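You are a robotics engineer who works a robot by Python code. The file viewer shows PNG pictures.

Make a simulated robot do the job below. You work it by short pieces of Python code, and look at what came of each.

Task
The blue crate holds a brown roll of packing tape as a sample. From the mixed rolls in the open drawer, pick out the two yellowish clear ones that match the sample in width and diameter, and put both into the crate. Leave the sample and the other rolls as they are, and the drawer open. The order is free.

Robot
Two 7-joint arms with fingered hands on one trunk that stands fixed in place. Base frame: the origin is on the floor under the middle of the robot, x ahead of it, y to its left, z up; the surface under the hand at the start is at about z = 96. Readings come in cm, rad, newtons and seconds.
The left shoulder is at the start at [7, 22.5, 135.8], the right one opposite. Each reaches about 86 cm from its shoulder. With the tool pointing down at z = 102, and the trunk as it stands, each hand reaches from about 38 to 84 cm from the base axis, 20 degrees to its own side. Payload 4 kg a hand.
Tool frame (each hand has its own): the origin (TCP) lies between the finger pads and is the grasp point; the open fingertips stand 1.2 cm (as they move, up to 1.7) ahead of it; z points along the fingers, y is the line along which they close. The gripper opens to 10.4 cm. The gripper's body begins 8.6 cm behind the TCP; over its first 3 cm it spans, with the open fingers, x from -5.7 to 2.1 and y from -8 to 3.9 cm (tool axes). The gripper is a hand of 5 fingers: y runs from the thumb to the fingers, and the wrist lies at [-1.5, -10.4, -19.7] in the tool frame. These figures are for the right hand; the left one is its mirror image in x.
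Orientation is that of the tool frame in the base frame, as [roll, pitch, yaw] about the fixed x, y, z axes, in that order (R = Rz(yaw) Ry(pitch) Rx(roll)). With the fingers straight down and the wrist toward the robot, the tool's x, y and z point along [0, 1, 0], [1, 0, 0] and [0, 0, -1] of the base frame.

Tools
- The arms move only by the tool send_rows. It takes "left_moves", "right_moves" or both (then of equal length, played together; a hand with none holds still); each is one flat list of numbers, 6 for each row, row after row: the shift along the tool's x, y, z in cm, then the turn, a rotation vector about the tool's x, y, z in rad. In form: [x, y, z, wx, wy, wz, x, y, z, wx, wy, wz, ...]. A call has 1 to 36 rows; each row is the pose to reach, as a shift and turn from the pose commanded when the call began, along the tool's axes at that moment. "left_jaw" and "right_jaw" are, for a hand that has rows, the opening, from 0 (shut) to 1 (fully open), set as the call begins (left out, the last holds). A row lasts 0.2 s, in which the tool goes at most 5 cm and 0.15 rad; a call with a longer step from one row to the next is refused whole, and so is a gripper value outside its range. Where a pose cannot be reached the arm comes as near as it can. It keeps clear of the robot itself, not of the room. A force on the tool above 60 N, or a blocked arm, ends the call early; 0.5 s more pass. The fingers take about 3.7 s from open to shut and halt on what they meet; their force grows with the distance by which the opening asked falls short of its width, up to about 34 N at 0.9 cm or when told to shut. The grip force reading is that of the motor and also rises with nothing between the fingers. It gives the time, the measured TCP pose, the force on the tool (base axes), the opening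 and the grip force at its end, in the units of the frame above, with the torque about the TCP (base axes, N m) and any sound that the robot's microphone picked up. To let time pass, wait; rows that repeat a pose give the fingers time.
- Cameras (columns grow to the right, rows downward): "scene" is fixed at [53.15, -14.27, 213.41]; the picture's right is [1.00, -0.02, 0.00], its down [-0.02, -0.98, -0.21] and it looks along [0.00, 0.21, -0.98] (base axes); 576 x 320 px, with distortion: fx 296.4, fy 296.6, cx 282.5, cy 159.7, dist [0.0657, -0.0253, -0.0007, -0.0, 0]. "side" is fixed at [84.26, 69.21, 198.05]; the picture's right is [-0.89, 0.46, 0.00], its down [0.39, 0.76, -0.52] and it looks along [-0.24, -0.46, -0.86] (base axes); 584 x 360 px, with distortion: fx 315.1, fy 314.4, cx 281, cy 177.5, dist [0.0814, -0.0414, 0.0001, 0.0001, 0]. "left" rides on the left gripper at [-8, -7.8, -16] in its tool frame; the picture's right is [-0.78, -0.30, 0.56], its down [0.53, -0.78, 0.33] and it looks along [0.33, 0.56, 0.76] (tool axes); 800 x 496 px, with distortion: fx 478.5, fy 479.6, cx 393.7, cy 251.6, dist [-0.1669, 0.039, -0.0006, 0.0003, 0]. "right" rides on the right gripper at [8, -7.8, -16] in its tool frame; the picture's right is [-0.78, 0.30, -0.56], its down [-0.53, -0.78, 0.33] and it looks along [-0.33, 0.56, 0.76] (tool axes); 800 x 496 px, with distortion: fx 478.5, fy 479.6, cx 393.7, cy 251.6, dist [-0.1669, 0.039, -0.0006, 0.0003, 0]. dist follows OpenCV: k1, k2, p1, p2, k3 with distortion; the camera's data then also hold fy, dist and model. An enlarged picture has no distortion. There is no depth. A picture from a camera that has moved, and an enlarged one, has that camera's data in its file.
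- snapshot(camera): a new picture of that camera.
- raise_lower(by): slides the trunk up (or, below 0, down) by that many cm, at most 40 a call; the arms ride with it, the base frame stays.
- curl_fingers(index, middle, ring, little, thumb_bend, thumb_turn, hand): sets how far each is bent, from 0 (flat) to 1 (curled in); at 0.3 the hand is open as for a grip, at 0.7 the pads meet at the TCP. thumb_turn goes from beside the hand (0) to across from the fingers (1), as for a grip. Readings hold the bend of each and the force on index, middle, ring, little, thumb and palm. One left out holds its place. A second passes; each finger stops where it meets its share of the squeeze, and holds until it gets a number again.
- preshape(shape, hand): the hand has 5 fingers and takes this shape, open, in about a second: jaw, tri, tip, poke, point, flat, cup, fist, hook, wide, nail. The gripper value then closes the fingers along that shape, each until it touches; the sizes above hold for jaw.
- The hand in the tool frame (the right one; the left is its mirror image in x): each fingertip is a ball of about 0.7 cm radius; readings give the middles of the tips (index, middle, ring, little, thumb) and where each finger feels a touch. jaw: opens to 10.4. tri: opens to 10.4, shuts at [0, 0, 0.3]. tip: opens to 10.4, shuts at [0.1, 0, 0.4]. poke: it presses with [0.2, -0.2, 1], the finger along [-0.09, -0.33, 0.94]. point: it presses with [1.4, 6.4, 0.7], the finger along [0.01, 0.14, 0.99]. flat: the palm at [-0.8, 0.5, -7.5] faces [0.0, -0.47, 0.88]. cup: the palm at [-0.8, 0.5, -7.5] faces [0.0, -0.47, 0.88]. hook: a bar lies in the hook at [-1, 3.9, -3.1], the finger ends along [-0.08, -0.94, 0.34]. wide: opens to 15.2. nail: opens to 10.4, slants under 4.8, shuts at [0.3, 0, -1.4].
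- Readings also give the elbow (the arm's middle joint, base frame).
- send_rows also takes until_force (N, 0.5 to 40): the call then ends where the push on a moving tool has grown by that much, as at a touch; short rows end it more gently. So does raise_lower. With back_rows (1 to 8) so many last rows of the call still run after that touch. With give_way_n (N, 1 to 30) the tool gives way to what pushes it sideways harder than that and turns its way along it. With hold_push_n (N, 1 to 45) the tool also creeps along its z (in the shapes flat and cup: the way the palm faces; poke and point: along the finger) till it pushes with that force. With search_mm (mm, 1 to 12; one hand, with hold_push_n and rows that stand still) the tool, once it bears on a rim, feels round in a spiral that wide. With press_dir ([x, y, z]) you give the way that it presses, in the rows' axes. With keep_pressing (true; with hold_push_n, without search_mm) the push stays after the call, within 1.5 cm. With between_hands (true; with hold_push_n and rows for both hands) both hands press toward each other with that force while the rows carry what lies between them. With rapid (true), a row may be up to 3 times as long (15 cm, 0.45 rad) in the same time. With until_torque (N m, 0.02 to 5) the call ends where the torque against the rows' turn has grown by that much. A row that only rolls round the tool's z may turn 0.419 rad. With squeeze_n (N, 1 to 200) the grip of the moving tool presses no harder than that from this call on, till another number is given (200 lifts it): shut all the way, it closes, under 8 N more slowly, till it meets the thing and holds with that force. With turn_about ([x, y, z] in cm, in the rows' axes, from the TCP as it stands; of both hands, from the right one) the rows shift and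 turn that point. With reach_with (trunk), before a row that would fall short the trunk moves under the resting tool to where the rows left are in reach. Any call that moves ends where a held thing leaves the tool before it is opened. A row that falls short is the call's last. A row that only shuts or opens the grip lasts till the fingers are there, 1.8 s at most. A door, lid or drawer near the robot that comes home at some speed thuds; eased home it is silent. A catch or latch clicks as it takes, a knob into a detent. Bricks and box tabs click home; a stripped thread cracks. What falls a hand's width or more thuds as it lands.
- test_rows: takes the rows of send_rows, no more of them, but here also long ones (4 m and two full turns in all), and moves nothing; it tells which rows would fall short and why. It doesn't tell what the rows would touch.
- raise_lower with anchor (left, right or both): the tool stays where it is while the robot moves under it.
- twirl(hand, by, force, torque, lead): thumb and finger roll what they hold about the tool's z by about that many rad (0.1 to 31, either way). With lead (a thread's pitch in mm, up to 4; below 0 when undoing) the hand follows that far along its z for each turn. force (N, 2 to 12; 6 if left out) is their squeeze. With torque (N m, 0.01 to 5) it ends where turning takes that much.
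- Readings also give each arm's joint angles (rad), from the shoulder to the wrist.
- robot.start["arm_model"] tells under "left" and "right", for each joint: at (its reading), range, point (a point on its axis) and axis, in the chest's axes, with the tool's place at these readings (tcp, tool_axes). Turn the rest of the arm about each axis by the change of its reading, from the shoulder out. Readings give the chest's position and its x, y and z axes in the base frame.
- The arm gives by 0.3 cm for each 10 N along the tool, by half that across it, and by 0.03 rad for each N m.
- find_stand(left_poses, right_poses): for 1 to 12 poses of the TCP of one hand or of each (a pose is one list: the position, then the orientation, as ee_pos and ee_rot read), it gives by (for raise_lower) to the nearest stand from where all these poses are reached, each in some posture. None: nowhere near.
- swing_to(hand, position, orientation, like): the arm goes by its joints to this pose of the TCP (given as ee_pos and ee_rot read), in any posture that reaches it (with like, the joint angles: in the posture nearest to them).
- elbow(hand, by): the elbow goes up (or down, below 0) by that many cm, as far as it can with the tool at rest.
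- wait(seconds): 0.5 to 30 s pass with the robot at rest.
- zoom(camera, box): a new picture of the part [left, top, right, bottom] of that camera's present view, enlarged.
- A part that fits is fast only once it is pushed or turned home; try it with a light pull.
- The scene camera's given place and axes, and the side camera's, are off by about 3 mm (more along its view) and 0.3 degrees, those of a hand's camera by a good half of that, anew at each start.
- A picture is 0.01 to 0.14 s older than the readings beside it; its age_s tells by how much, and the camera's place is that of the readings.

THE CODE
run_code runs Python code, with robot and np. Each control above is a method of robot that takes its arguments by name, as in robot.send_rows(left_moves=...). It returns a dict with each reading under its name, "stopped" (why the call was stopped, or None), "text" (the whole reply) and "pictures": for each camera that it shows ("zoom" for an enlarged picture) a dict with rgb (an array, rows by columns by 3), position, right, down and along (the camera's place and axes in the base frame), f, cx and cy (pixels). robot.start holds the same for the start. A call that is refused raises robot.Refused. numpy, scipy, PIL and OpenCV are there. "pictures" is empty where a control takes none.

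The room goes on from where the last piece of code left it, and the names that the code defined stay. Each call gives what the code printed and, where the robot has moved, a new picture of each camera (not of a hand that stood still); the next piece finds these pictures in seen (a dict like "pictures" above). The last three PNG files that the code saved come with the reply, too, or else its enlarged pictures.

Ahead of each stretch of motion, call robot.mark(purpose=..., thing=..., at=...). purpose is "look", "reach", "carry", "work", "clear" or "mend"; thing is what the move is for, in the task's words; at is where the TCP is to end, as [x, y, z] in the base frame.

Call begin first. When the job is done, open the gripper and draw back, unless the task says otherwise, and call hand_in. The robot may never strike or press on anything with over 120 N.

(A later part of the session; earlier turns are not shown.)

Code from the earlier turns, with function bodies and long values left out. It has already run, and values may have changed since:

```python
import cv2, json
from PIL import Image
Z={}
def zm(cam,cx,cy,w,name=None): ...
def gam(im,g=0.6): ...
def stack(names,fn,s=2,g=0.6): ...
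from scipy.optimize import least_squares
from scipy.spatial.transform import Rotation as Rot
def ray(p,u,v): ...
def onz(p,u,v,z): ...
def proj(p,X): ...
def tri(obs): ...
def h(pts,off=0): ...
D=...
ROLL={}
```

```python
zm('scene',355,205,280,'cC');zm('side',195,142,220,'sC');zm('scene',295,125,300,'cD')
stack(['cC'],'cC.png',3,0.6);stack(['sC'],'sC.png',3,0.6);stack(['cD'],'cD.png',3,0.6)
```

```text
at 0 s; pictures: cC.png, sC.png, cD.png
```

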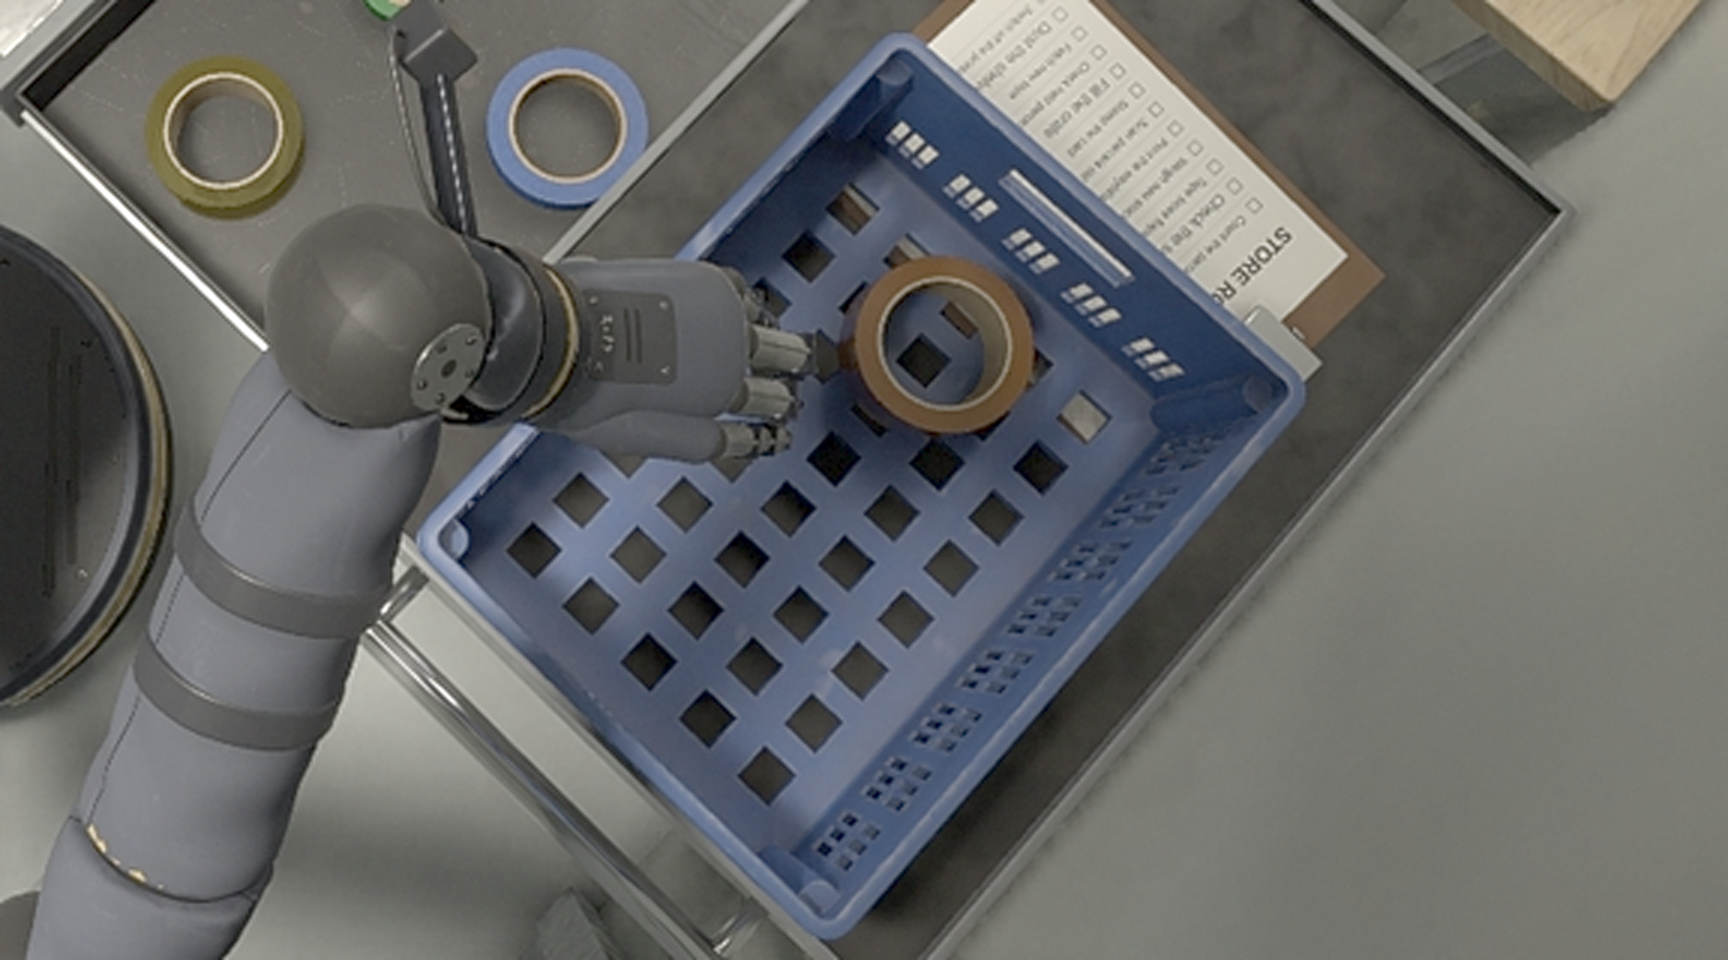

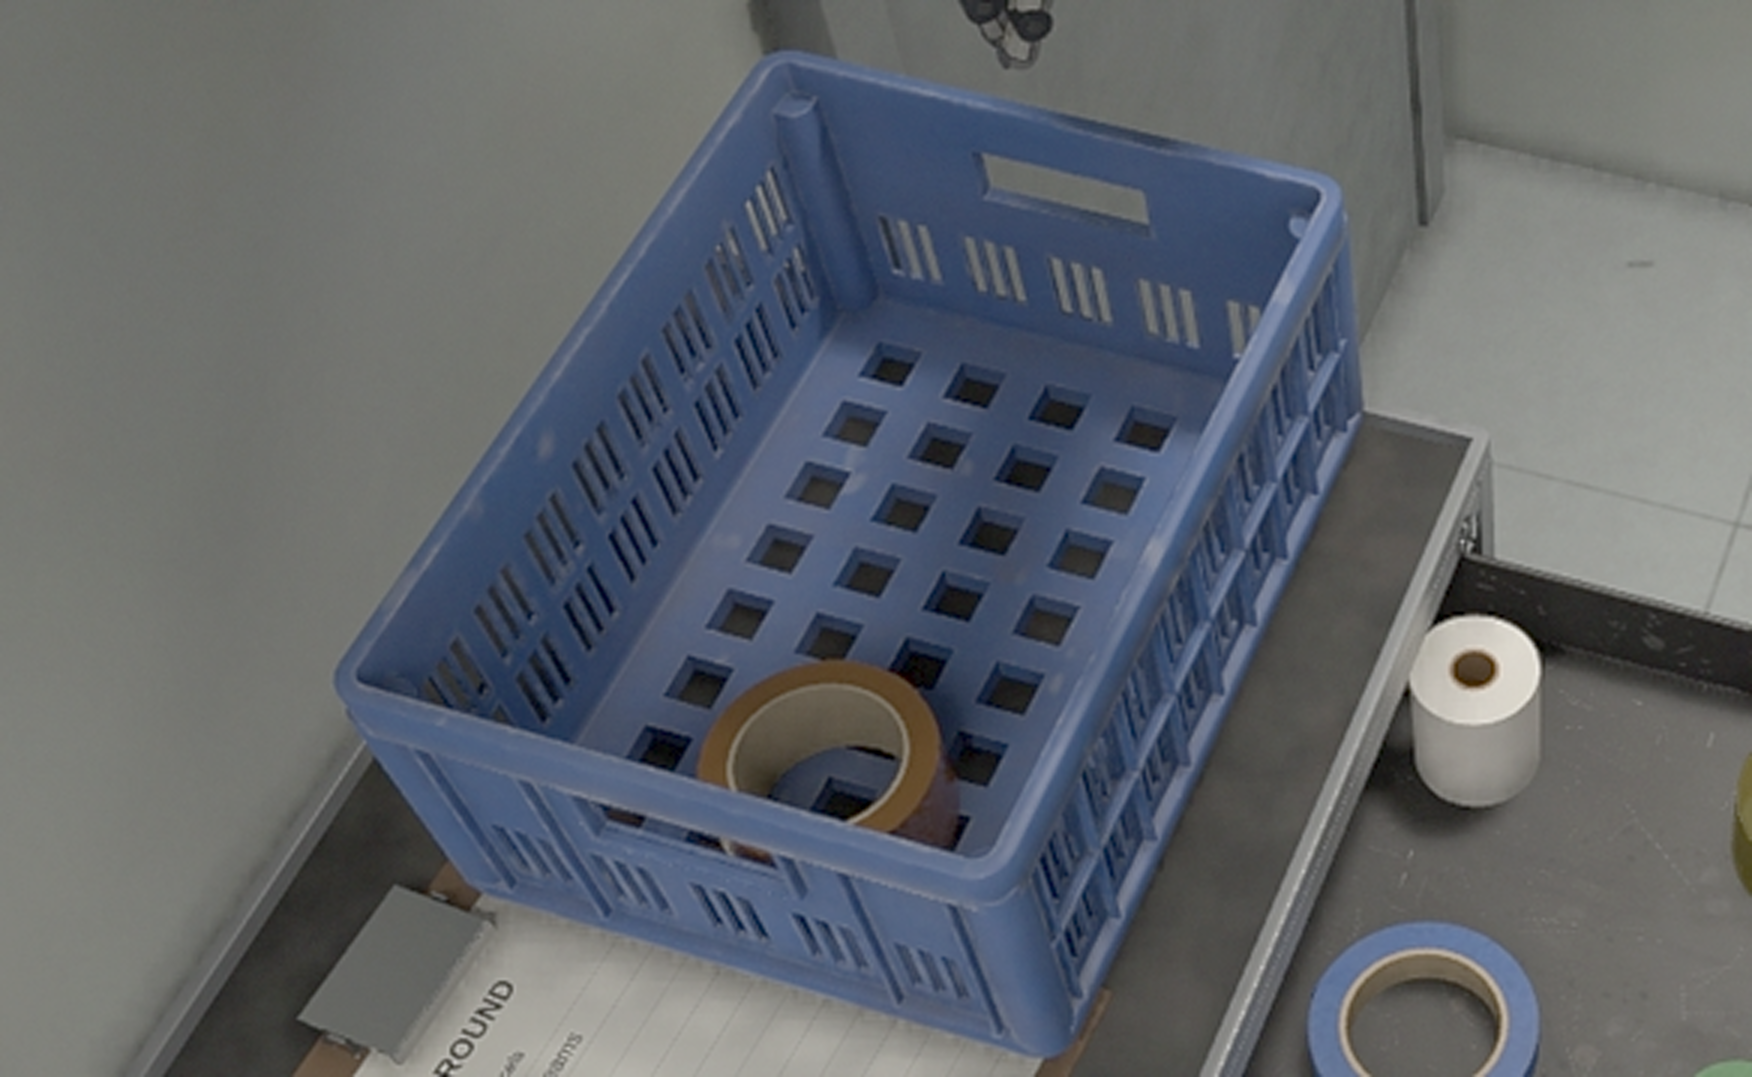

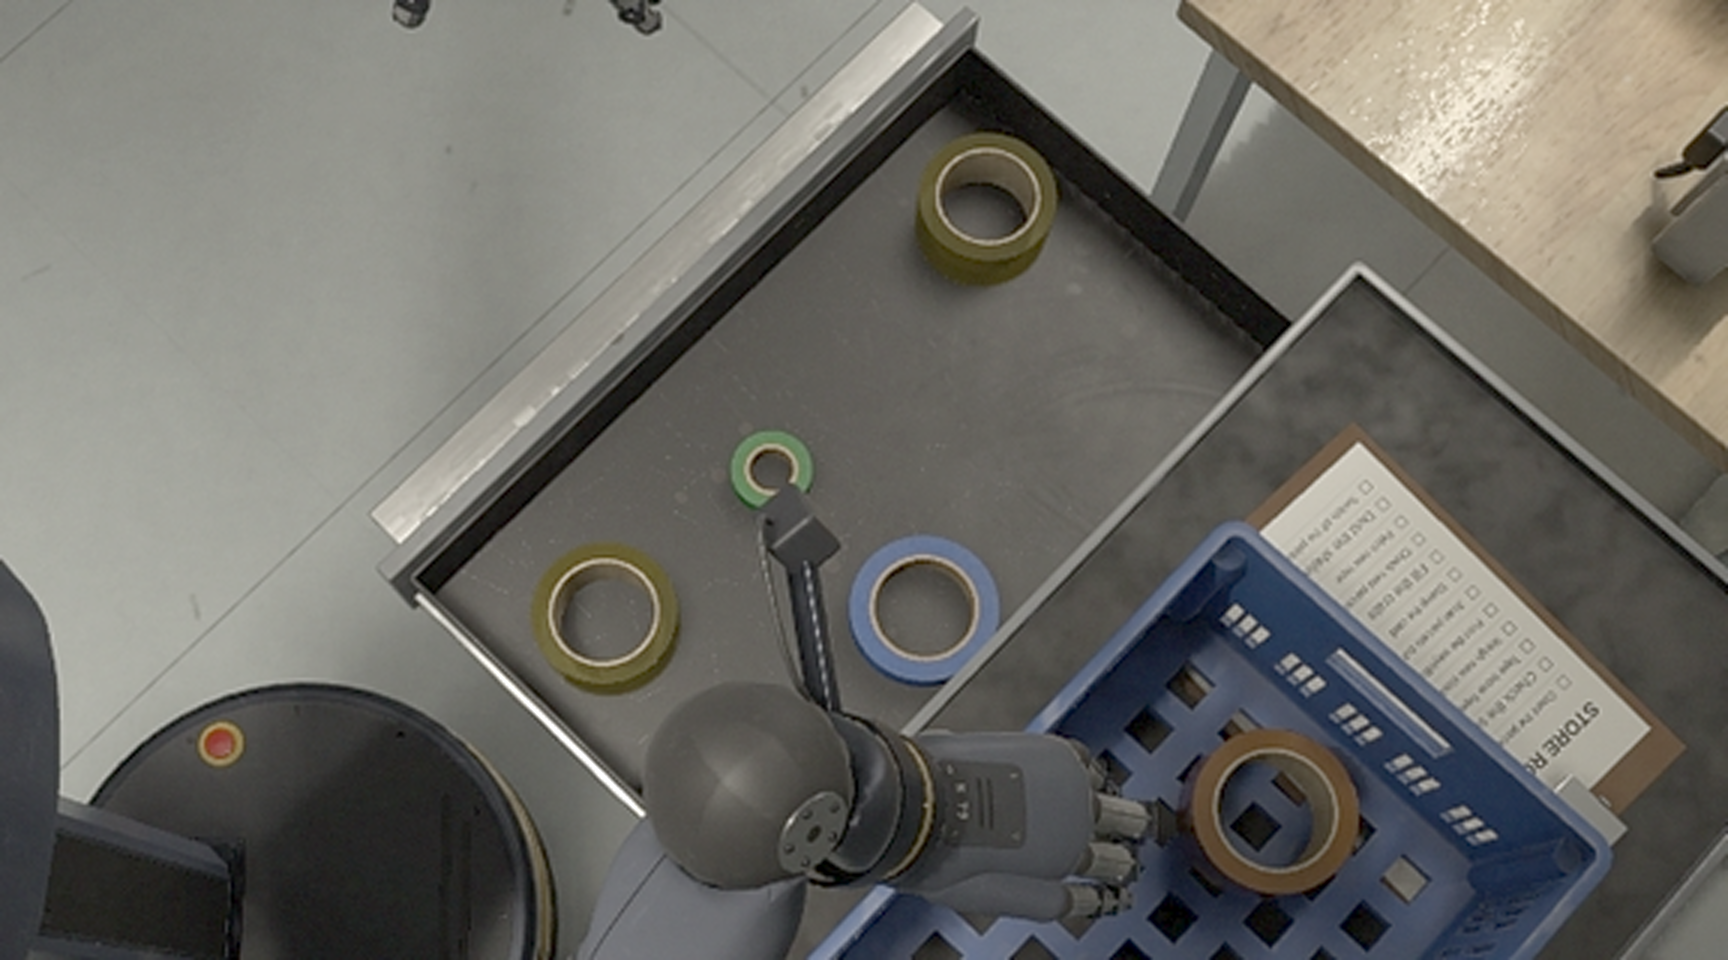

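```python
def o(n,u,v,s): return (Z[n],(u+.5)/s-.5,(v+.5)/s-.5)
G={}
for k,obs in {
 'cr_NL':[o('cC',900,42,3),o('sC',1000,868,3),o('r1',332,203,2)],
 'cr_FL':[o('cC',1297,392,3),o('sC',347,682,3),o('r1',782,228,2)],
 'cr_FR':[o('cC',830,930,3),o('sC',780,58,3)],
 'cr_NR':[o('cC',428,540,3),o('sC',1328,185,3)],
 'hole_FR':[o('cC',766,775,3),o('sC',892,365,3),o('r1',773,748,2)],
 'hole4':[o('cC',591,605,3),o('sC',1146,429,3),o('r1',601,827,2)],
 'dr_frontB':[o('cD',416,580,3),o('sB',1024,207,2)],
 'dr_frontA':[o('cD',968,50,3),o('l1',153,694,2)],
 'cab_A':[o('cD',1358,268,3),o('sD',553,942,3),o('l1',255,97,2)],
 'cab_farA':[o('cC',1570,210,3),o('r1',671,84,2)],
 'green':[o('cD',771,466,3),o('sD',1187,462,3),o('l1',890,659,2)],
 'blue':[o('cD',924,606,3),o('sD',938,385,3),o('l1',984,323,2),o('r1',72,608,2)],
 'white':[o('sD',978,107,3),o('l1',1527,221,2),o('r1',199,870,2)],
 'A_cl':[o('cD',988,196,3),o('l1',334,571,2)],
 'A_sl':[o('sD',1104,903,3),o('l1',334,571,2)],
 'B_cl':[o('cD',604,612,3),o('l1',1410,775,2)],
 'B_sl':[o('sD',1270,209,3),o('l1',1410,775,2)],
 'frontTopB':[o('cB',70,917-718,2),o('sB',1101,150,2)],
 }.items():
    G[k],e=tri(obs);print(k,G[k],e)
def circ(p,pts,z):
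    Q=np.array([onz(p,u,v,z)[:2] for u,v in pts])
    s=least_squares(lambda x:np.linalg.norm(Q-x[:2],axis=1)-x[2],[*Q.mean(0),4]);return s.x,np.abs(s.fun).max()
for z in (90,90.5,91):
  print(z)
  for n in 'AB':
    for pn,pts in D[n]['core']: print(n,pn,circ(Z[pn],pts,z))
    pts={'A':h([(267,585),(400,560),(345,500),(322,643)]),'B':h([(1257,765),(1570,790),(1395,658),(1435,894)])}[n]
    print(n,'left',circ(Z['l1'],pts,z))
```

```text
cr_NL [ 80.6   16.11 113.61] [0.36 0.13 0.32]
cr_FL [100.73  -3.91 113.55] [0.4  0.38 0.06]
cr_FR [ 73.66 -30.96 113.25] [0.32 0.32]
cr_NR [ 53.65 -11.06 113.46] [0.49 0.49]
hole_FR [ 73.76 -24.67  97.64] [0.54 0.44 0.16]
hole4 [ 63.69 -14.5   97.84] [0.62 0.4  0.26]
dr_frontB [26.29 20.08 91.32] [0.38 0.38]
dr_frontA [67.91 61.33 93.41] [0.11 0.11]
cab_A [95.53 40.72 97.23] [0.41 0.37 0.12]
cab_farA [126.29   8.8   98.09] [0.2 0.2]
green [52.72 29.4  88.13] [0.67 0.6  0.13]
blue [63.98 18.05 88.36] [0.65 0.51 0.09 0.21]
white [54.41  3.88 93.44] [0.24 0.19 0.07]
A_cl [69.06 49.59 92.16] [0.17 0.17]
A_sl [70.21 50.09 90.11] [0.06 0.06]
B_cl [40.07 17.66 91.58] [0.33 0.33]
B_sl [40.57 17.45 90.45] [0.16 0.16]
frontTopB [24.04 20.41 93.45] [0.47 0.47]
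90
A sA (array([70.23, 50.11,  4.06]), np.float64(0.0035280366344281333))
A cA (array([69.43, 50.84,  4.09]), np.float64(0.020244715496152033))
A left (array([70.35, 50.29,  4.06]), np.float64(0.02501815478522129))
B sB (array([40.47, 17.17,  4.06]), np.float64(0.0010779387057597845))
B cB (array([39.65, 17.89,  4.07]), np.float64(0.003685734954762765))
B left (array([40.66, 17.57,  4.03]), np.float64(0.011410590294154588))
90.5
A sA (array([70.29, 50.2 ,  4.04]), np.float64(0.003511710686490588))
A cA (array([69.37, 50.58,  4.07]), np.float64(0.02016269329996856))
A left (array([70.05, 50.11,  4.03]), np.float64(0.024815873477302297))
B sB (array([40.67, 17.41,  4.05]), np.float64(0.001072950558000052))
B cB (array([39.7 , 17.76,  4.06]), np.float64(0.0036708020622508997))
B left (array([40.61, 17.66,  4.  ]), np.float64(0.011318331336487741))
91
A sA (array([70.36, 50.29,  4.02]), np.float64(0.003495384739850671))
A cA (array([69.3 , 50.31,  4.06]), np.float64(0.02008067111579237))
A left (array([69.76, 49.94,  4.  ]), np.float64(0.024613592140644958))
B sB (array([40.88, 17.65,  4.03]), np.float64(0.001067962409247336))
B cB (array([39.76, 17.63,  4.04]), np.float64(0.003655869175048565))
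B left (array([40.55, 17.75,  3.97]), np.float64(0.011226072351400607))
at 0 s; pictures: none, as the robot has not moved
```

```python
zm('scene',300,165,150,'cR');zm('side',238,42,140,'sR');zm('scene',215,35,126,'cL');zm('side',395,115,160,'sL')
S0=robot.start
def RT(r,hand): return Rot.from_euler('xyz',r[hand+'_ee_rot']).as_matrix(),np.array(r[hand+'_ee_pos'])
Rr,pr=RT(S0,'right');Rl,pl=RT(S0,'left')
W0=np.array([-1.5,-10.4,-19.7]);ax=np.array([0,.6,.8]);e2=np.array([0,.8,-.6])
def body():
    s=[(*W0,4.8)]
    for t in (5.5,7.0):
        for a in np.arange(0,6.28,0.524):
            s.append((*(W0+ax*t+3.2*(np.cos(a)*e2+np.sin(a)*np.array([1,0,0]))),0.8))
    s.append((8.5,-8.6,-17.1,2.2))
    return np.array(s)
def over(n,hand,R,p,sph,s=2):
    im=cv2.resize(gam(Z[n]['rgb'],.55),None,fx=s,fy=s,interpolation=cv2.INTER_CUBIC)
    for x in sph:
        q=x[:3]*([1,1,1] if hand=='right' else [-1,1,1]);X=p+R@q
        uv=(proj(Z[n],X)[0]+.5)*s;r=x[3]*Z[n]['f']*s/((X-Z[n]['position'])@Z[n]['along'])
        cv2.circle(im,(int(uv[0]),int(uv[1])),int(r),(255,0,0),1)
    return im
def vs(ims,fn):
    W=max(i.shape[1] for i in ims)
    Image.fromarray(np.vstack([np.pad(i,((0,0),(0,W-i.shape[1]),(0,0))) for i in ims])).save(fn)
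vs([over('cR','right',Rr,pr,body()),over('sR','right',Rr,pr,body())],'hr.png')
vs([over('cL','left',Rl,pl,body()),over('sL','left',Rl,pl,body())],'hl.png')
```

```text
Traceback (most recent call last):
  File "code7", line 2, in <module>
    zm('scene',300,165,150,'cR');zm('side',238,42,140,'sR');zm('scene',215,35,126,'cL');zm('side',395,115,160,'sL')
                                 ~~^^^^^^^^^^^^^^^^^^^^^^^^
  File "code2", line 5, in zm
    p=robot.zoom(camera=cam,box=[cx-w/2,cy-h/2,cx+w/2,cy+h/2])['pictures']['zoom']
      ~~~~~~~~~~^^^^^^^^^^^^^^^^^^^^^^^^^^^^^^^^^^^^^^^^^^^^^^
Refused: -1.1506849315068521 is not a number from 0 to 360
at 0 s; pictures: 017_zoom.png
```

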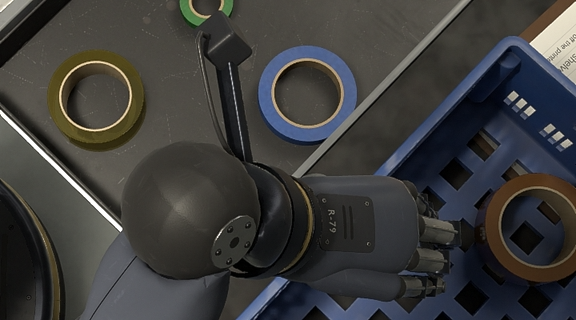

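```python
zm('side',238,44,140,'sR');zm('scene',215,36,126,'cL');zm('side',405,105,200,'sL')
S0=robot.start
def RT(r,hand): return Rot.from_euler('xyz',r[hand+'_ee_rot']).as_matrix(),np.array(r[hand+'_ee_pos'])
Rr,pr=RT(S0,'right');Rl,pl=RT(S0,'left')
W0=np.array([-1.5,-10.4,-19.7]);ax=np.array([0,.6,.8]);e2=np.array([0,.8,-.6])
def body():
    s=[(*W0,4.8)]
    for t in (5.5,7.0):
        for a in np.arange(0,6.28,0.524):
            s.append((*(W0+ax*t+3.2*(np.cos(a)*e2+np.sin(a)*np.array([1,0,0]))),0.8))
    s.append((8.5,-8.6,-17.1,2.2))
    return np.array(s)
def over(n,hand,R,p,sph,s=2):
    im=cv2.resize(gam(Z[n]['rgb'],.55),None,fx=s,fy=s,interpolation=cv2.INTER_CUBIC)
    for x in sph:
        q=x[:3]*([1,1,1] if hand=='right' else [-1,1,1]);X=p+R@q
        uv=(proj(Z[n],X)[0]+.5)*s;r=x[3]*Z[n]['f']*s/((X-Z[n]['position'])@Z[n]['along'])
        cv2.circle(im,(int(uv[0]),int(uv[1])),int(r),(255,0,0),1)
    return im
def vs(ims,fn):
    W=max(i.shape[1] for i in ims)
    Image.fromarray(np.vstack([np.pad(i,((0,0),(0,W-i.shape[1]),(0,0))) for i in ims])).save(fn)
vs([over('cR','right',Rr,pr,body()),over('sR','right',Rr,pr,body())],'hr.png')
vs([over('cL','left',Rl,pl,body()),over('sL','left',Rl,pl,body())],'hl.png')
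```

```text
at 0 s; pictures: hr.png, hl.png
```

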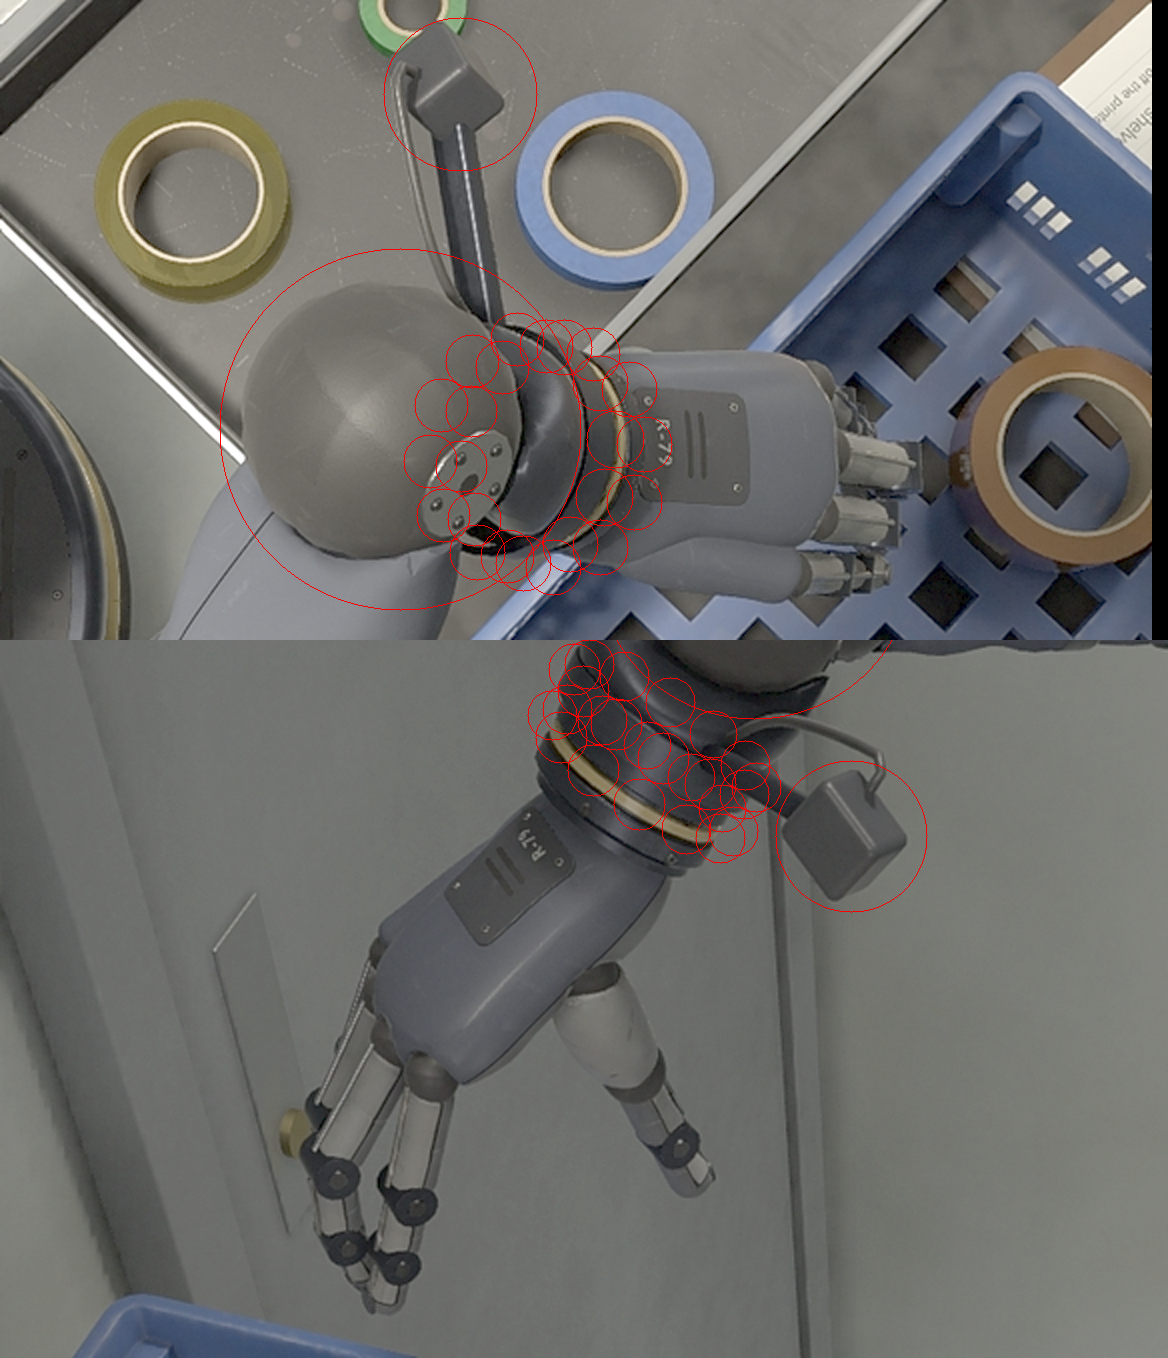

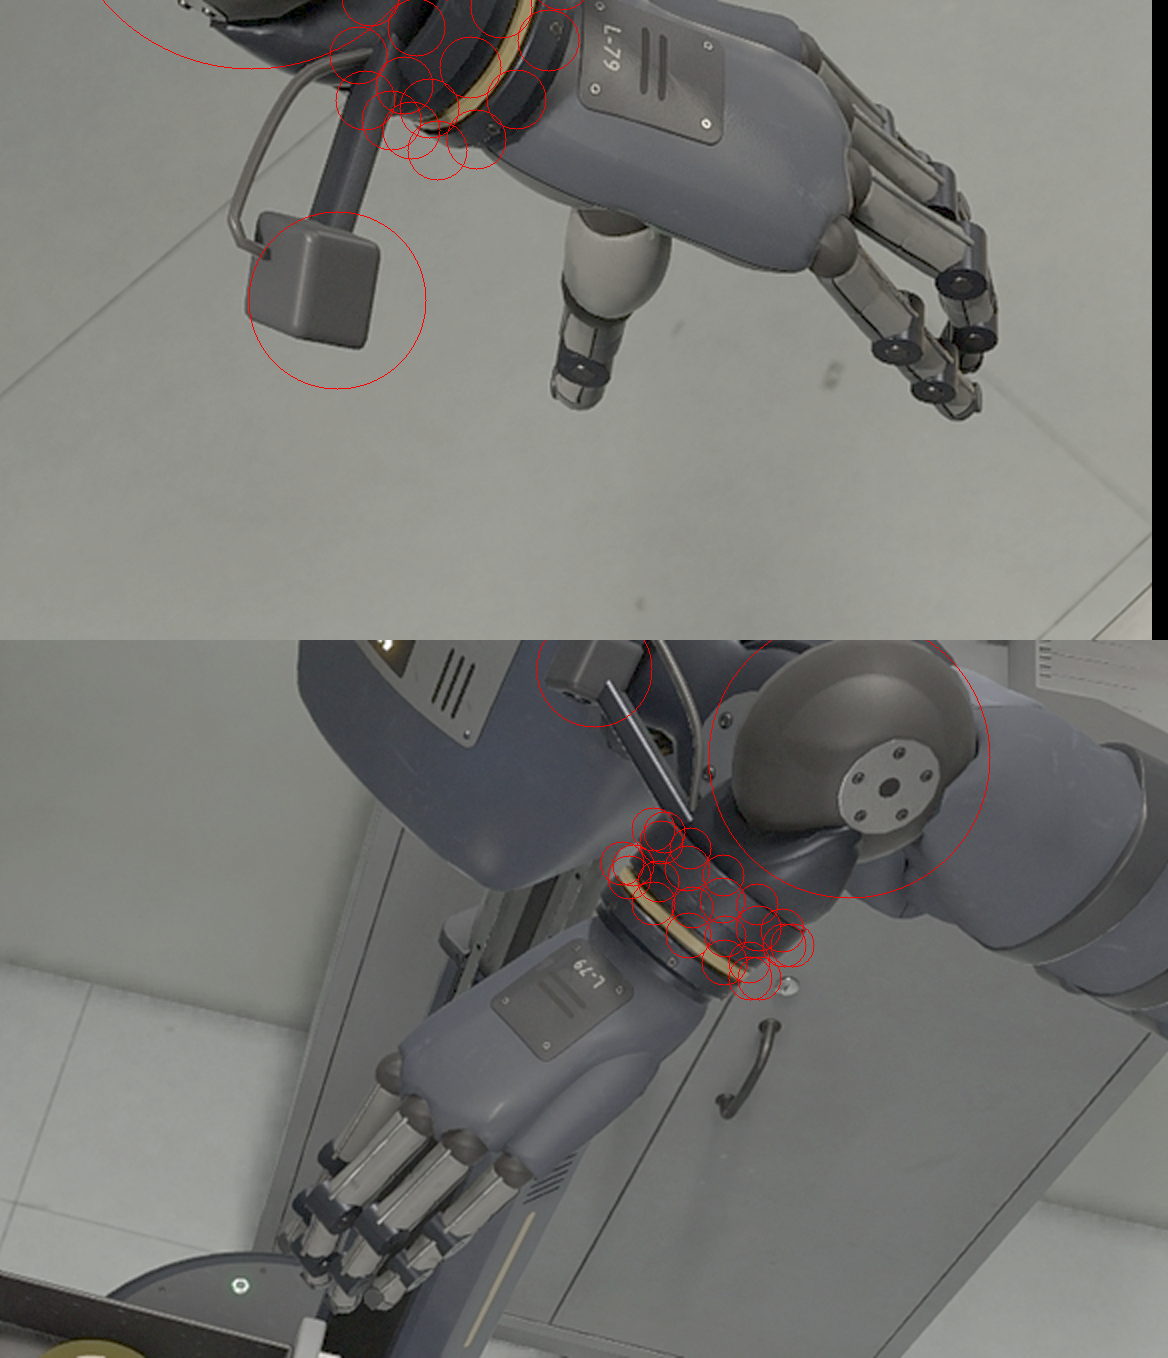

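```python
from scipy.optimize import differential_evolution
def Rh(hd,tilt=0,side=0):
    R0=np.array([[0,1,0],[1,0,0],[0,0,-1.]])
    return Rot.from_euler('z',hd,degrees=True).as_matrix()@R0@Rot.from_euler('x',-tilt,degrees=True).as_matrix()@Rot.from_euler('y',side,degrees=True).as_matrix()
def seg(a,b,r0,r1,n): return [(*(np.array(a)*(1-t)+np.array(b)*t),r0*(1-t)+r1*t) for t in np.linspace(0,1,n)]
def handsph(hand,w):
    s=[(*W0,4.3)]
    for t in (5.5,8.0):
        for a in np.arange(0,6.28,0.524): s.append((*(W0+ax*t+2.9*(np.cos(a)*e2+np.sin(a)*np.array([1,0,0]))),0.8))
    s.append((8.5,-8.6,-17.1,2.0)); s+=seg((2,-7.5,-15.8),(7,-8.3,-16.7),.7,.7,5)
    for x in (0.5,-1.8,-4.1): s+=seg((x,-3.5,-11),(x,2.2,-7.5),1.8,1.6,5)
    s+=seg((0,-3.5,-9),(0,-w/4-3,-4.5),1.5,1.4,4)+seg((0,-w/4-3,-4.5),(0,-w/2-.75,.3),1.1,.8,5)
    for x,z in ((.7,.4),(-1.1,.4),(-2.8,0),(-4.4,-1.3)):
        s+=seg((x*1.1,3,-7),(x*1.1,w*.28+3.2,z-3),1,1,4)+seg((x*1.1,w*.28+3.2,z-3),(x,w/2+.75,z),1,.8,4)
    s=np.array(s)
    if hand=='left': s[:,0]*=-1
    return s
CC=np.array([77.35,-7.45]);U=np.array([1,1])/2**.5;V=np.array([1,-1])/2**.5
def sdbox(P,lo,hi):
    c=(np.array(lo)+hi)/2;hh=(np.array(hi)-lo)/2;q=np.abs(P-c)-hh
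    return np.linalg.norm(np.maximum(q,0),axis=1)+np.minimum(q.max(1),0)
def uvz(P,C): return np.stack([(P[:,:2]-C)@U,(P[:,:2]-C)@V,P[:,2]],1)
def d_crate(P):
    Q=uvz(P,CC);Q[:,:2]=np.abs(Q[:,:2])
    return np.minimum(sdbox(Q,[18.3,-15,96],[20,15,113.6]),sdbox(Q,[-20,13.3,96],[20,15,113.6]))
def d_cyl(P,c,r,z0,z1):
    q=np.stack([np.linalg.norm(P[:,:2]-c,axis=1)-r,np.abs(P[:,2]-(z0+z1)/2)-(z1-z0)/2],1)
    return np.linalg.norm(np.maximum(q,0),axis=1)+np.minimum(q.max(1),0)
SAM=np.array([85.2,0.3])
GT={'in':((-0.25,4.55),4.5,1.0),'th':((-0.4,-4.6),4.5,1.8),'wide':((-0.5,0),13,2.0)}
HS={(hd,g):handsph(hd,GT[g][1]) for hd in('left','right') for g in GT}
def place(hand,g,c,hd,top=102.6):
    R=Rh(hd);m=1 if hand=='right' else -1
    off,w,dep=GT[g];p=np.array([*c,top-dep])-R@[off[0]*m,off[1],0]
    s=HS[hand,g];return p,R,p+s[:,:3]@R.T,s[:,3]
def score(x,gB,first,verb=False):
    cA=CC+x[0]*U+x[1]*V;cB=CC+x[3]*U+x[4]*V;o_={}
    for n,hand,g,c,hd,uv,oth in(('A','left','in',cA,x[2],x[:2],cB),('B','right',gB,cB,x[5],x[3:5],cA)):
        p,R,P,r=place(hand,g,c,hd)
        o_[n+'crate']=(d_crate(P)-r).min();o_[n+'sam']=(d_cyl(P,SAM,5.35,97,102.7)-r).min()
        if n!=first:o_[n+'oth']=(d_cyl(P,oth,5.35,97,102.7)-r).min()
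        o_[n+'wall']=min(18-abs(uv[0]),13-abs(uv[1]))-5.35+.5;o_[n+'rs']=np.linalg.norm(c-SAM)-10.7
        o_[n+'reach']=64-np.linalg.norm(P[0]-[7,22.5 if hand=='left' else -22.5,128])
    o_['AB']=np.linalg.norm(cA-cB)-10.7+.3
    if verb: print(gB,first,x,cA,cB,{k:round(float(v),1) for k,v in o_.items()})
    v=np.array(list(o_.values()));return np.log(np.exp(-2*v).sum())/2
for gB in GT:
    for first in 'BA':
        s=differential_evolution(score,[(-13,13),(-8,8),(-70,40),(-13,13),(-8,8),(-70,80)],args=(gB,first),seed=1,maxiter=50,popsize=10,polish=True)
        print(round(-s.fun,2),end=' ');score(s.x,gB,first,True)
```

```text
1.53 in B [-10.63   3.3  -28.36  -0.91  -5.72  59.2 ] [ 72.17 -17.3 ] [72.66 -4.05] {'Acrate': 2.5, 'Asam': 11.5, 'Aoth': 2.7, 'Awall': 2.5, 'Ars': 11.2, 'Areach': 2.3, 'Bcrate': 3.6, 'Bsam': 5.5, 'Bwall': 2.4, 'Brs': 2.6, 'Breach': 4.3, 'AB': 2.9}
0.92 in A [ -1.71  -2.72  18.7  -10.71   5.91 -45.43] [74.21 -6.74] [ 73.96 -19.2 ] {'Acrate': 1.4, 'Asam': 6.6, 'Awall': 5.4, 'Ars': 2.3, 'Areach': 1.6, 'Bcrate': 2.0, 'Bsam': 15.1, 'Both': 2.5, 'Bwall': 2.2, 'Brs': 11.8, 'Breach': 6.5, 'AB': 2.1}
1.19 th B [-10.99   3.61 -31.22  -2.74  -6.1  -21.17] [ 72.13 -17.77] [71.1  -5.08] {'Acrate': 2.6, 'Asam': 11.8, 'Aoth': 2.4, 'Awall': 2.2, 'Ars': 11.6, 'Areach': 2.0, 'Bcrate': 2.3, 'Bsam': 2.9, 'Bwall': 2.1, 'Brs': 4.4, 'Breach': 2.4, 'AB': 2.3}
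0.76 th A [ -1.55   1.18 -11.77 -11.16  -6.16 -45.33] [77.08 -9.38] [ 65.1  -10.98] {'Acrate': 1.6, 'Asam': 3.6, 'Awall': 7.0, 'Ars': 1.9, 'Areach': 1.5, 'Bcrate': 1.6, 'Bsam': 14.9, 'Both': 2.3, 'Bwall': 2.0, 'Brs': 12.3, 'Breach': 8.2, 'AB': 1.7}
0.75 wide B [ -1.34  -3.85  24.76 -11.09   3.41 -45.33] [73.68 -5.67] [ 71.92 -17.7 ] {'Acrate': 1.3, 'Asam': 6.9, 'Aoth': 3.8, 'Awall': 4.3, 'Ars': 2.3, 'Areach': 1.4, 'Bcrate': 1.8, 'Bsam': 15.2, 'Bwall': 2.1, 'Brs': 11.7, 'Breach': 5.4, 'AB': 1.8}
1.2 wide A [-11.05   3.63 -31.58  -3.36  -6.14  26.9 ] [ 72.11 -17.83] [70.63 -5.49] {'Acrate': 2.6, 'Asam': 11.9, 'Awall': 2.1, 'Ars': 11.7, 'Areach': 2.0, 'Bcrate': 2.5, 'Bsam': 2.2, 'Both': 5.8, 'Bwall': 2.0, 'Brs': 5.0, 'Breach': 7.5, 'AB': 2.0}
at 0 s; pictures: none, as the robot has not moved
```

```python
from scipy.spatial.transform import Slerp
from scipy.interpolate import BSpline
ST={'r':S0}
def cur(hand): return RT(ST['r'],hand)
def rel(hand,poses):
    R0,p0=cur(hand);out=[]
    for p,R in poses: out+=list(R0.T@(np.array(p)-p0))+list(Rot.from_matrix(R0.T@R).as_rotvec())
    return [float(x) for x in out]
def grasp(hand,c,hd,top):
    p,R,_,_=place(hand,'in',c,hd,top);return p,R
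cA=np.array([70.1,50.15]);cB=np.array([40.55,17.6]);tA=np.array([72.2,-17.3]);tB=np.array([72.6,-4.1])
up=lambda pr,dz:(pr[0]+[0,0,dz],pr[1])
for hd in (0,10):
    g=grasp('right',cB,hd,90.5);t=grasp('right',tB,55,102.6)
    print(robot.test_rows(right_moves=rel('right',[up(g,25),up(g,8),g,up(g,30),up(t,20),t]))['text'])
for hd in (25,):
    g=grasp('left',cA,hd,90.5);t=grasp('left',tA,-28,102.6)
    print(robot.test_rows(left_moves=rel('left',[up(g,25),up(g,8),g,up(g,30),up(t,20),t]))['text'])
pz=lambda pr:[*map(float,pr[0]),*map(float,Rot.from_matrix(pr[1]).as_euler('xyz'))]
print(robot.find_stand(left_poses=[pz(g),pz(up(g,30)),pz(up(t,20)),pz(t)])['text'])
```

```text
right hand would fall short: row 5, 6 (row 5: joint 7 at its end (1 is at the shoulder); short by 6.9 cm and 0.157 rad; another posture of the arm reaches the last pose; with reach_with the robot looks for a place from which the rows are in reach)
right fingertips at the last pose, as now bent (base frame): [[72.6, -2.6, 101.2], [74.0, -3.5, 101.1], [75.4, -4.4, 101.5], [76.5, -5.5, 103.4], [66.3, -12.5, 101.3]]
right hand would fall short: row 5, 6 (row 5: joint 7 at its end (1 is at the shoulder); short by 7.5 cm and 0.14 rad; another posture of the arm reaches the last pose; with reach_with the robot looks for a place from which the rows are in reach)
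right fingertips at the last pose, as now bent (base frame): [[72.6, -2.6, 101.2], [74.0, -3.5, 101.1], [75.4, -4.4, 101.5], [76.5, -5.5, 103.4], [66.3, -12.5, 101.3]]
left hand would fall short: row 2, 3, 4, 5, 6 (row 2: joint 1, 2 at its end (1 is at the shoulder); short by 7.2 cm and 0.0 rad; another posture of the arm reaches the last pose; with reach_with the robot looks for a place from which the rows are in reach)
left fingertips at the last pose, as now bent (base frame): [[72.9, -18.7, 101.3], [73.8, -17.2, 101.2], [74.7, -15.8, 101.6], [75.1, -14.3, 103.5], [62.8, -12.7, 101.4]]
by: None
at 0 s; pictures: scene, side
```

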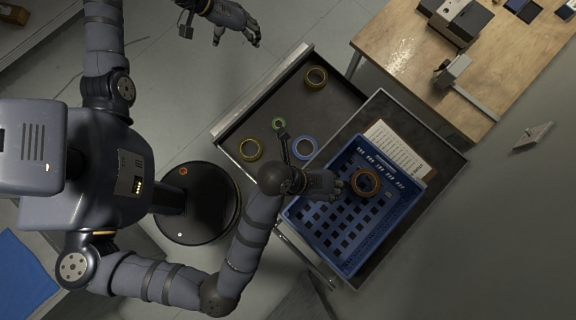

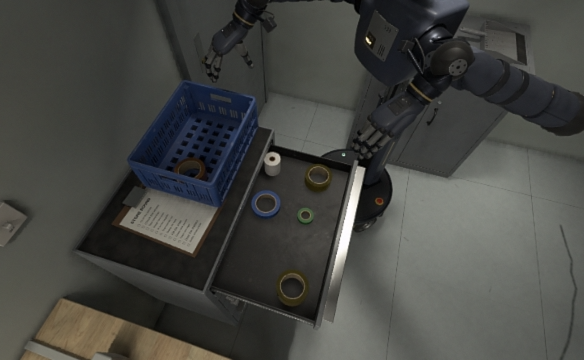

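```python
AM=robot.start['arm_model']
def fk(hand,q,zc=135.8):
    m=AM[hand];R=np.eye(3);t=np.array([0,0.05,zc]);pts=[];axs=[]
    for i in range(7):
        p=np.array(m['point'][i]);a=np.array(m['axis'][i]);a=a/np.linalg.norm(a)
        pts.append(R@p+t);axs.append(R@a)
        Ri=Rot.from_rotvec(a*(q[i]-m['at'][i])).as_matrix()
        t=R@(p-Ri@p)+t;R=R@Ri
    return R@m['tcp']+t,R@np.array(m['tool_axes']).T,np.array(pts),np.array(axs)
for n,pr_ in (('g',g),('g+30',up(g,30)),('t+20',up(t,20)),('t',t)):
    print(n,pr_[0],robot.find_stand(left_poses=[pz(pr_)])['text'])
for c,hd in (((72.2,-17.3),-20),((72.2,-17.3),-40),((71,-16.3),-28),((70,-15),-28),((70,-15),-10),((74.2,-6.7),18),((77,-9.4),-12),((76,-8.5),0)):
    t_=grasp('left',np.array(c),hd,102.6)
    print(c,hd,robot.find_stand(left_poses=[pz(t_)])['text'],robot.find_stand(left_poses=[pz(up(t_,19)),pz(t_)])['text'])
```

```text
g [66.08 48.   89.5 ] by: -20.0
g+30 [ 66.08  48.   119.5 ] by: 0.0
t+20 [ 68.07 -15.38 121.6 ] by: None
t [ 68.07 -15.38 101.6 ] by: None
(72.2, -17.3) -20 by: None by: None
(72.2, -17.3) -40 by: None by: None
(71, -16.3) -28 by: None by: None
(70, -15) -28 by: 0.0 by: None
(70, -15) -10 by: -10.0 by: 0.0
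(74.2, -6.7) 18 by: None by: None
(77, -9.4) -12 by: None by: None
(76, -8.5) 0 by: None by: None
at 0 s; pictures: scene, side
```

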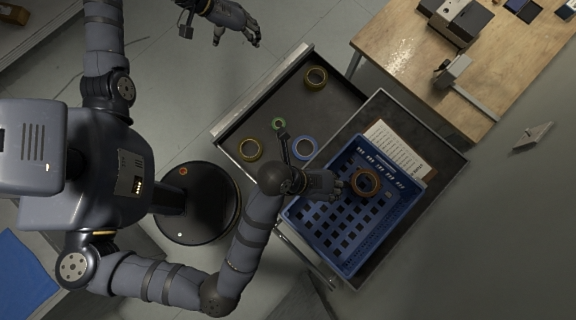

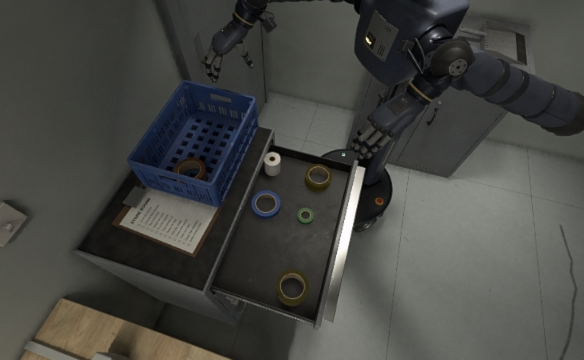

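```python
def ik(hand,p,R,q0,zc=135.8,marg=0.05,w0=1e-2):
    lo,hi=np.array(AM[hand]['range']).T;q0=np.clip(q0,lo+marg+1e-3,hi-marg-1e-3)
    def f(q):
        pp,RR,_,_=fk(hand,q,zc);return np.r_[pp-p,30*Rot.from_matrix(RR@R.T).as_rotvec(),w0*(q-q0)]
    s=least_squares(f,q0,bounds=(lo+marg,hi-marg));return s.x,np.linalg.norm(s.fun[:6])
qL=np.array(S0['left_joint angles']);qR=np.array(S0['right_joint angles'])
for q4 in (0.035,0.2,0.4,0.6,0.8):
    q=qL.copy();q[3]=q4;pts=fk('left',q)[2];print(q4,np.linalg.norm(pts[5]-pts[1]))
for c,hd in (((72.2,-17.3),-28),((70,-15),-28),((70,-15),-10),((74.2,-6.7),18),((77,-9.4),-12),((76,-8.5),0),((73,-6),20),((73,-10),0)):
    t_=grasp('left',np.array(c),hd,102.6)
    for dz in (19,7):
        p,R=up(t_,dz);q,e=ik('left',p,R,np.array([1.6,0,1.5,.8,1.5,-1,0.6]));pts=fk('left',q)[2]
        print(c,hd,dz,q,round(e,2),round(np.linalg.norm(pts[5]-pts[1]),1),pts[3])
        print('    ',robot.test_rows(left_moves=rel('left',[(np.array([62,25,122]),Rh(0)),(p,R)]))['text'].split('\n')[0])
```

```text
0.035 64.04842685180874
0.2 64.067822969325
0.4 63.50783311089395
0.6 62.31393951379975
0.8 60.49810925878105
(72.2, -17.3) -28 19 [ 1.68 -0.35  2.52  0.08  1.03  1.05  2.82] 11.0 64.1 [ 38.36  12.28 137.58]
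     left hand would fall short: row 2 (row 2: joint 1, 2 at its end (1 is at the shoulder); short by 28.7 cm and 0.349 rad; no clear posture reaches the last pose from here; it does with the tool turned by [0.07, -0.244, 0.0] rad about the base axes; with reach_with the robot looks for a place from which the rows are in reach)
(72.2, -17.3) -28 7 [ 1.46 -0.35  2.52  0.08  1.02  0.85  2.72] 10.8 64.1 [ 38.    12.28 130.74]
     left hand would fall short: row 2 (row 2: joint 1, 2 at its end (1 is at the shoulder); short by 31.2 cm and 0.367 rad; another posture of the arm reaches the last pose; with reach_with the robot looks for a place from which the rows are in reach)
(70, -15) -28 19 [ 1.69 -0.35  2.52  0.08  1.    1.1   2.84] 10.78 64.1 [ 38.34  12.28 137.94]
     left hand would fall short: row 2 (row 2: joint 1, 2 at its end (1 is at the shoulder); short by 25.7 cm and 0.332 rad; no clear posture reaches the last pose from here; it does with the tool turned by [0.227, -0.122, 0.0] rad about the base axes; with reach_with the robot looks for a place from which the rows are in reach)
(70, -15) -28 7 [ 1.47 -0.35  2.52  0.08  0.99  0.89  2.75] 10.57 64.1 [ 38.03  12.28 130.91]
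     left hand would fall short: row 2 (row 2: joint 1, 2 at its end (1 is at the shoulder); short by 28.3 cm and 0.349 rad; another posture of the arm reaches the last pose; with reach_with the robot looks for a place from which the rows are in reach)
(70, -15) -10 19 [ 1.67 -0.35  2.52  0.08  0.96  1.05  2.95] 15.39 64.1 [ 38.37  12.28 137.42]
     left hand would fall short: row 2 (row 2: joint 1, 2 at its end (1 is at the shoulder); short by 27.7 cm and 0.122 rad; another posture of the arm reaches the last pose; with reach_with the robot looks for a place from which the rows are in reach)
(70, -15) -10 7 [ 1.45 -0.35  2.52  0.08  0.93  0.83  2.95] 14.61 64.1 [ 37.94  12.28 130.41]
     left hand would fall short: row 2 (row 2: joint 1, 2 at its end (1 is at the shoulder); short by 30.2 cm and 0.14 rad; another posture of the arm reaches the last pose; with reach_with the robot looks for a place from which the rows are in reach)
(74.2, -6.7) 18 19 [ 1.44 -0.35  2.52  0.08  2.81 -0.63  1.2 ] 24.32 64.1 [ 37.88  12.28 130.07]
     left hand would fall short: row 2 (row 2: joint 1, 2 at its end (1 is at the shoulder); short by 24.5 cm and 0.227 rad; no clear posture reaches the last pose from here; it does with the tool turned by [0.087, -0.244, 0.0] rad about the base axes; with reach_with the robot looks for a place from which the rows are in reach)
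(74.2, -6.7) 18 7 [ 1.27 -0.35  2.52  0.08  2.81 -0.52  1.24] 19.4 64.1 [ 36.51  12.28 125.04]
     left hand would fall short: row 2 (row 2: joint 1, 2 at its end (1 is at the shoulder); short by 27.1 cm and 0.227 rad; another posture of the arm reaches the last pose; with reach_with the robot looks for a place from which the rows are in reach)
(77, -9.4) -12 19 [ 1.7  -0.35  2.52  0.14  0.88  0.96  2.95] 8.92 64.1 [ 38.32  12.28 138.16]
     left hand would fall short: row 2 (row 2: joint 1, 2 at its end (1 is at the shoulder); short by 24.8 cm and 0.157 rad; no clear posture reaches the last pose from here; it does with the tool turned by [0.279, -0.436, 0.0] rad about the base axes; with reach_with the robot looks for a place from which the rows are in reach)
(77, -9.4) -12 7 [ 1.48 -0.35  2.52  0.12  0.84  0.76  2.95] 8.18 64.1 [ 38.08  12.28 131.28]
     left hand would fall short: row 2 (row 2: joint 1, 2 at its end (1 is at the shoulder); short by 27.3 cm and 0.157 rad; another posture of the arm reaches the last pose; with reach_with the robot looks for a place from which the rows are in reach)
(76, -8.5) 0 19 [ 1.4  -0.35  2.52  0.08  2.81 -0.39  1.04] 23.86 64.1 [ 37.67  12.28 129.01]
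     left hand would fall short: row 2 (row 2: joint 1, 2 at its end (1 is at the shoulder); short by 24.8 cm and 0.0 rad; no clear posture reaches the last pose from here; it does with the tool turned by [-0.524, 0.0, 0.0] rad about the base axes; with reach_with the robot looks for a place from which the rows are in reach)
(76, -8.5) 0 7 [ 1.25 -0.35  2.52  0.08  2.81 -0.32  1.05] 18.54 64.1 [ 36.25  12.28 124.37]
     left hand would fall short: row 2 (row 2: joint 1, 2 at its end (1 is at the shoulder); short by 27.4 cm and 0.0 rad; another posture of the arm reaches the last pose; with reach_with the robot looks for a place from which the rows are in reach)
(73, -6) 20 19 [ 1.44 -0.35  2.52  0.08  2.81 -0.68  1.2 ] 24.69 64.1 [ 37.91  12.28 130.22]
     left hand would fall short: row 2 (row 2: joint 1, 2 at its end (1 is at the shoulder); short by 23.7 cm and 0.244 rad; no clear posture reaches the last pose from here; it does with the tool turned by [0.087, -0.244, 0.0] rad about the base axes; with reach_with the robot looks for a place from which the rows are in reach)
(73, -6) 20 7 [ 1.27 -0.35  2.52  0.08  2.81 -0.56  1.26] 19.78 64.1 [ 36.51  12.28 125.04]
     left hand would fall short: row 2 (row 2: joint 1, 2 at its end (1 is at the shoulder); short by 26.3 cm and 0.262 rad; another posture of the arm reaches the last pose; with reach_with the robot looks for a place from which the rows are in reach)
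(73, -10) 0 19 [ 1.38 -0.35  2.52  0.08  2.81 -0.35  1.06] 26.22 64.1 [ 37.53  12.28 128.41]
     left hand would fall short: row 2 (row 2: joint 1, 2 at its end (1 is at the shoulder); short by 25.0 cm and 0.0 rad; no clear posture reaches the last pose from here; it does with the tool turned by [0.192, -0.192, 0.0] rad about the base axes; with reach_with the robot looks for a place from which the rows are in reach)
(73, -10) 0 7 [ 1.23 -0.35  2.52  0.08  2.81 -0.28  1.06] 20.77 64.1 [ 35.97  12.28 123.66]
     left hand would fall short: row 2 (row 2: joint 1, 2 at its end (1 is at the shoulder); short by 27.6 cm and 0.0 rad; another posture of the arm reaches the last pose; with reach_with the robot looks for a place from which the rows are in reach)
at 0 s; pictures: scene, side
```

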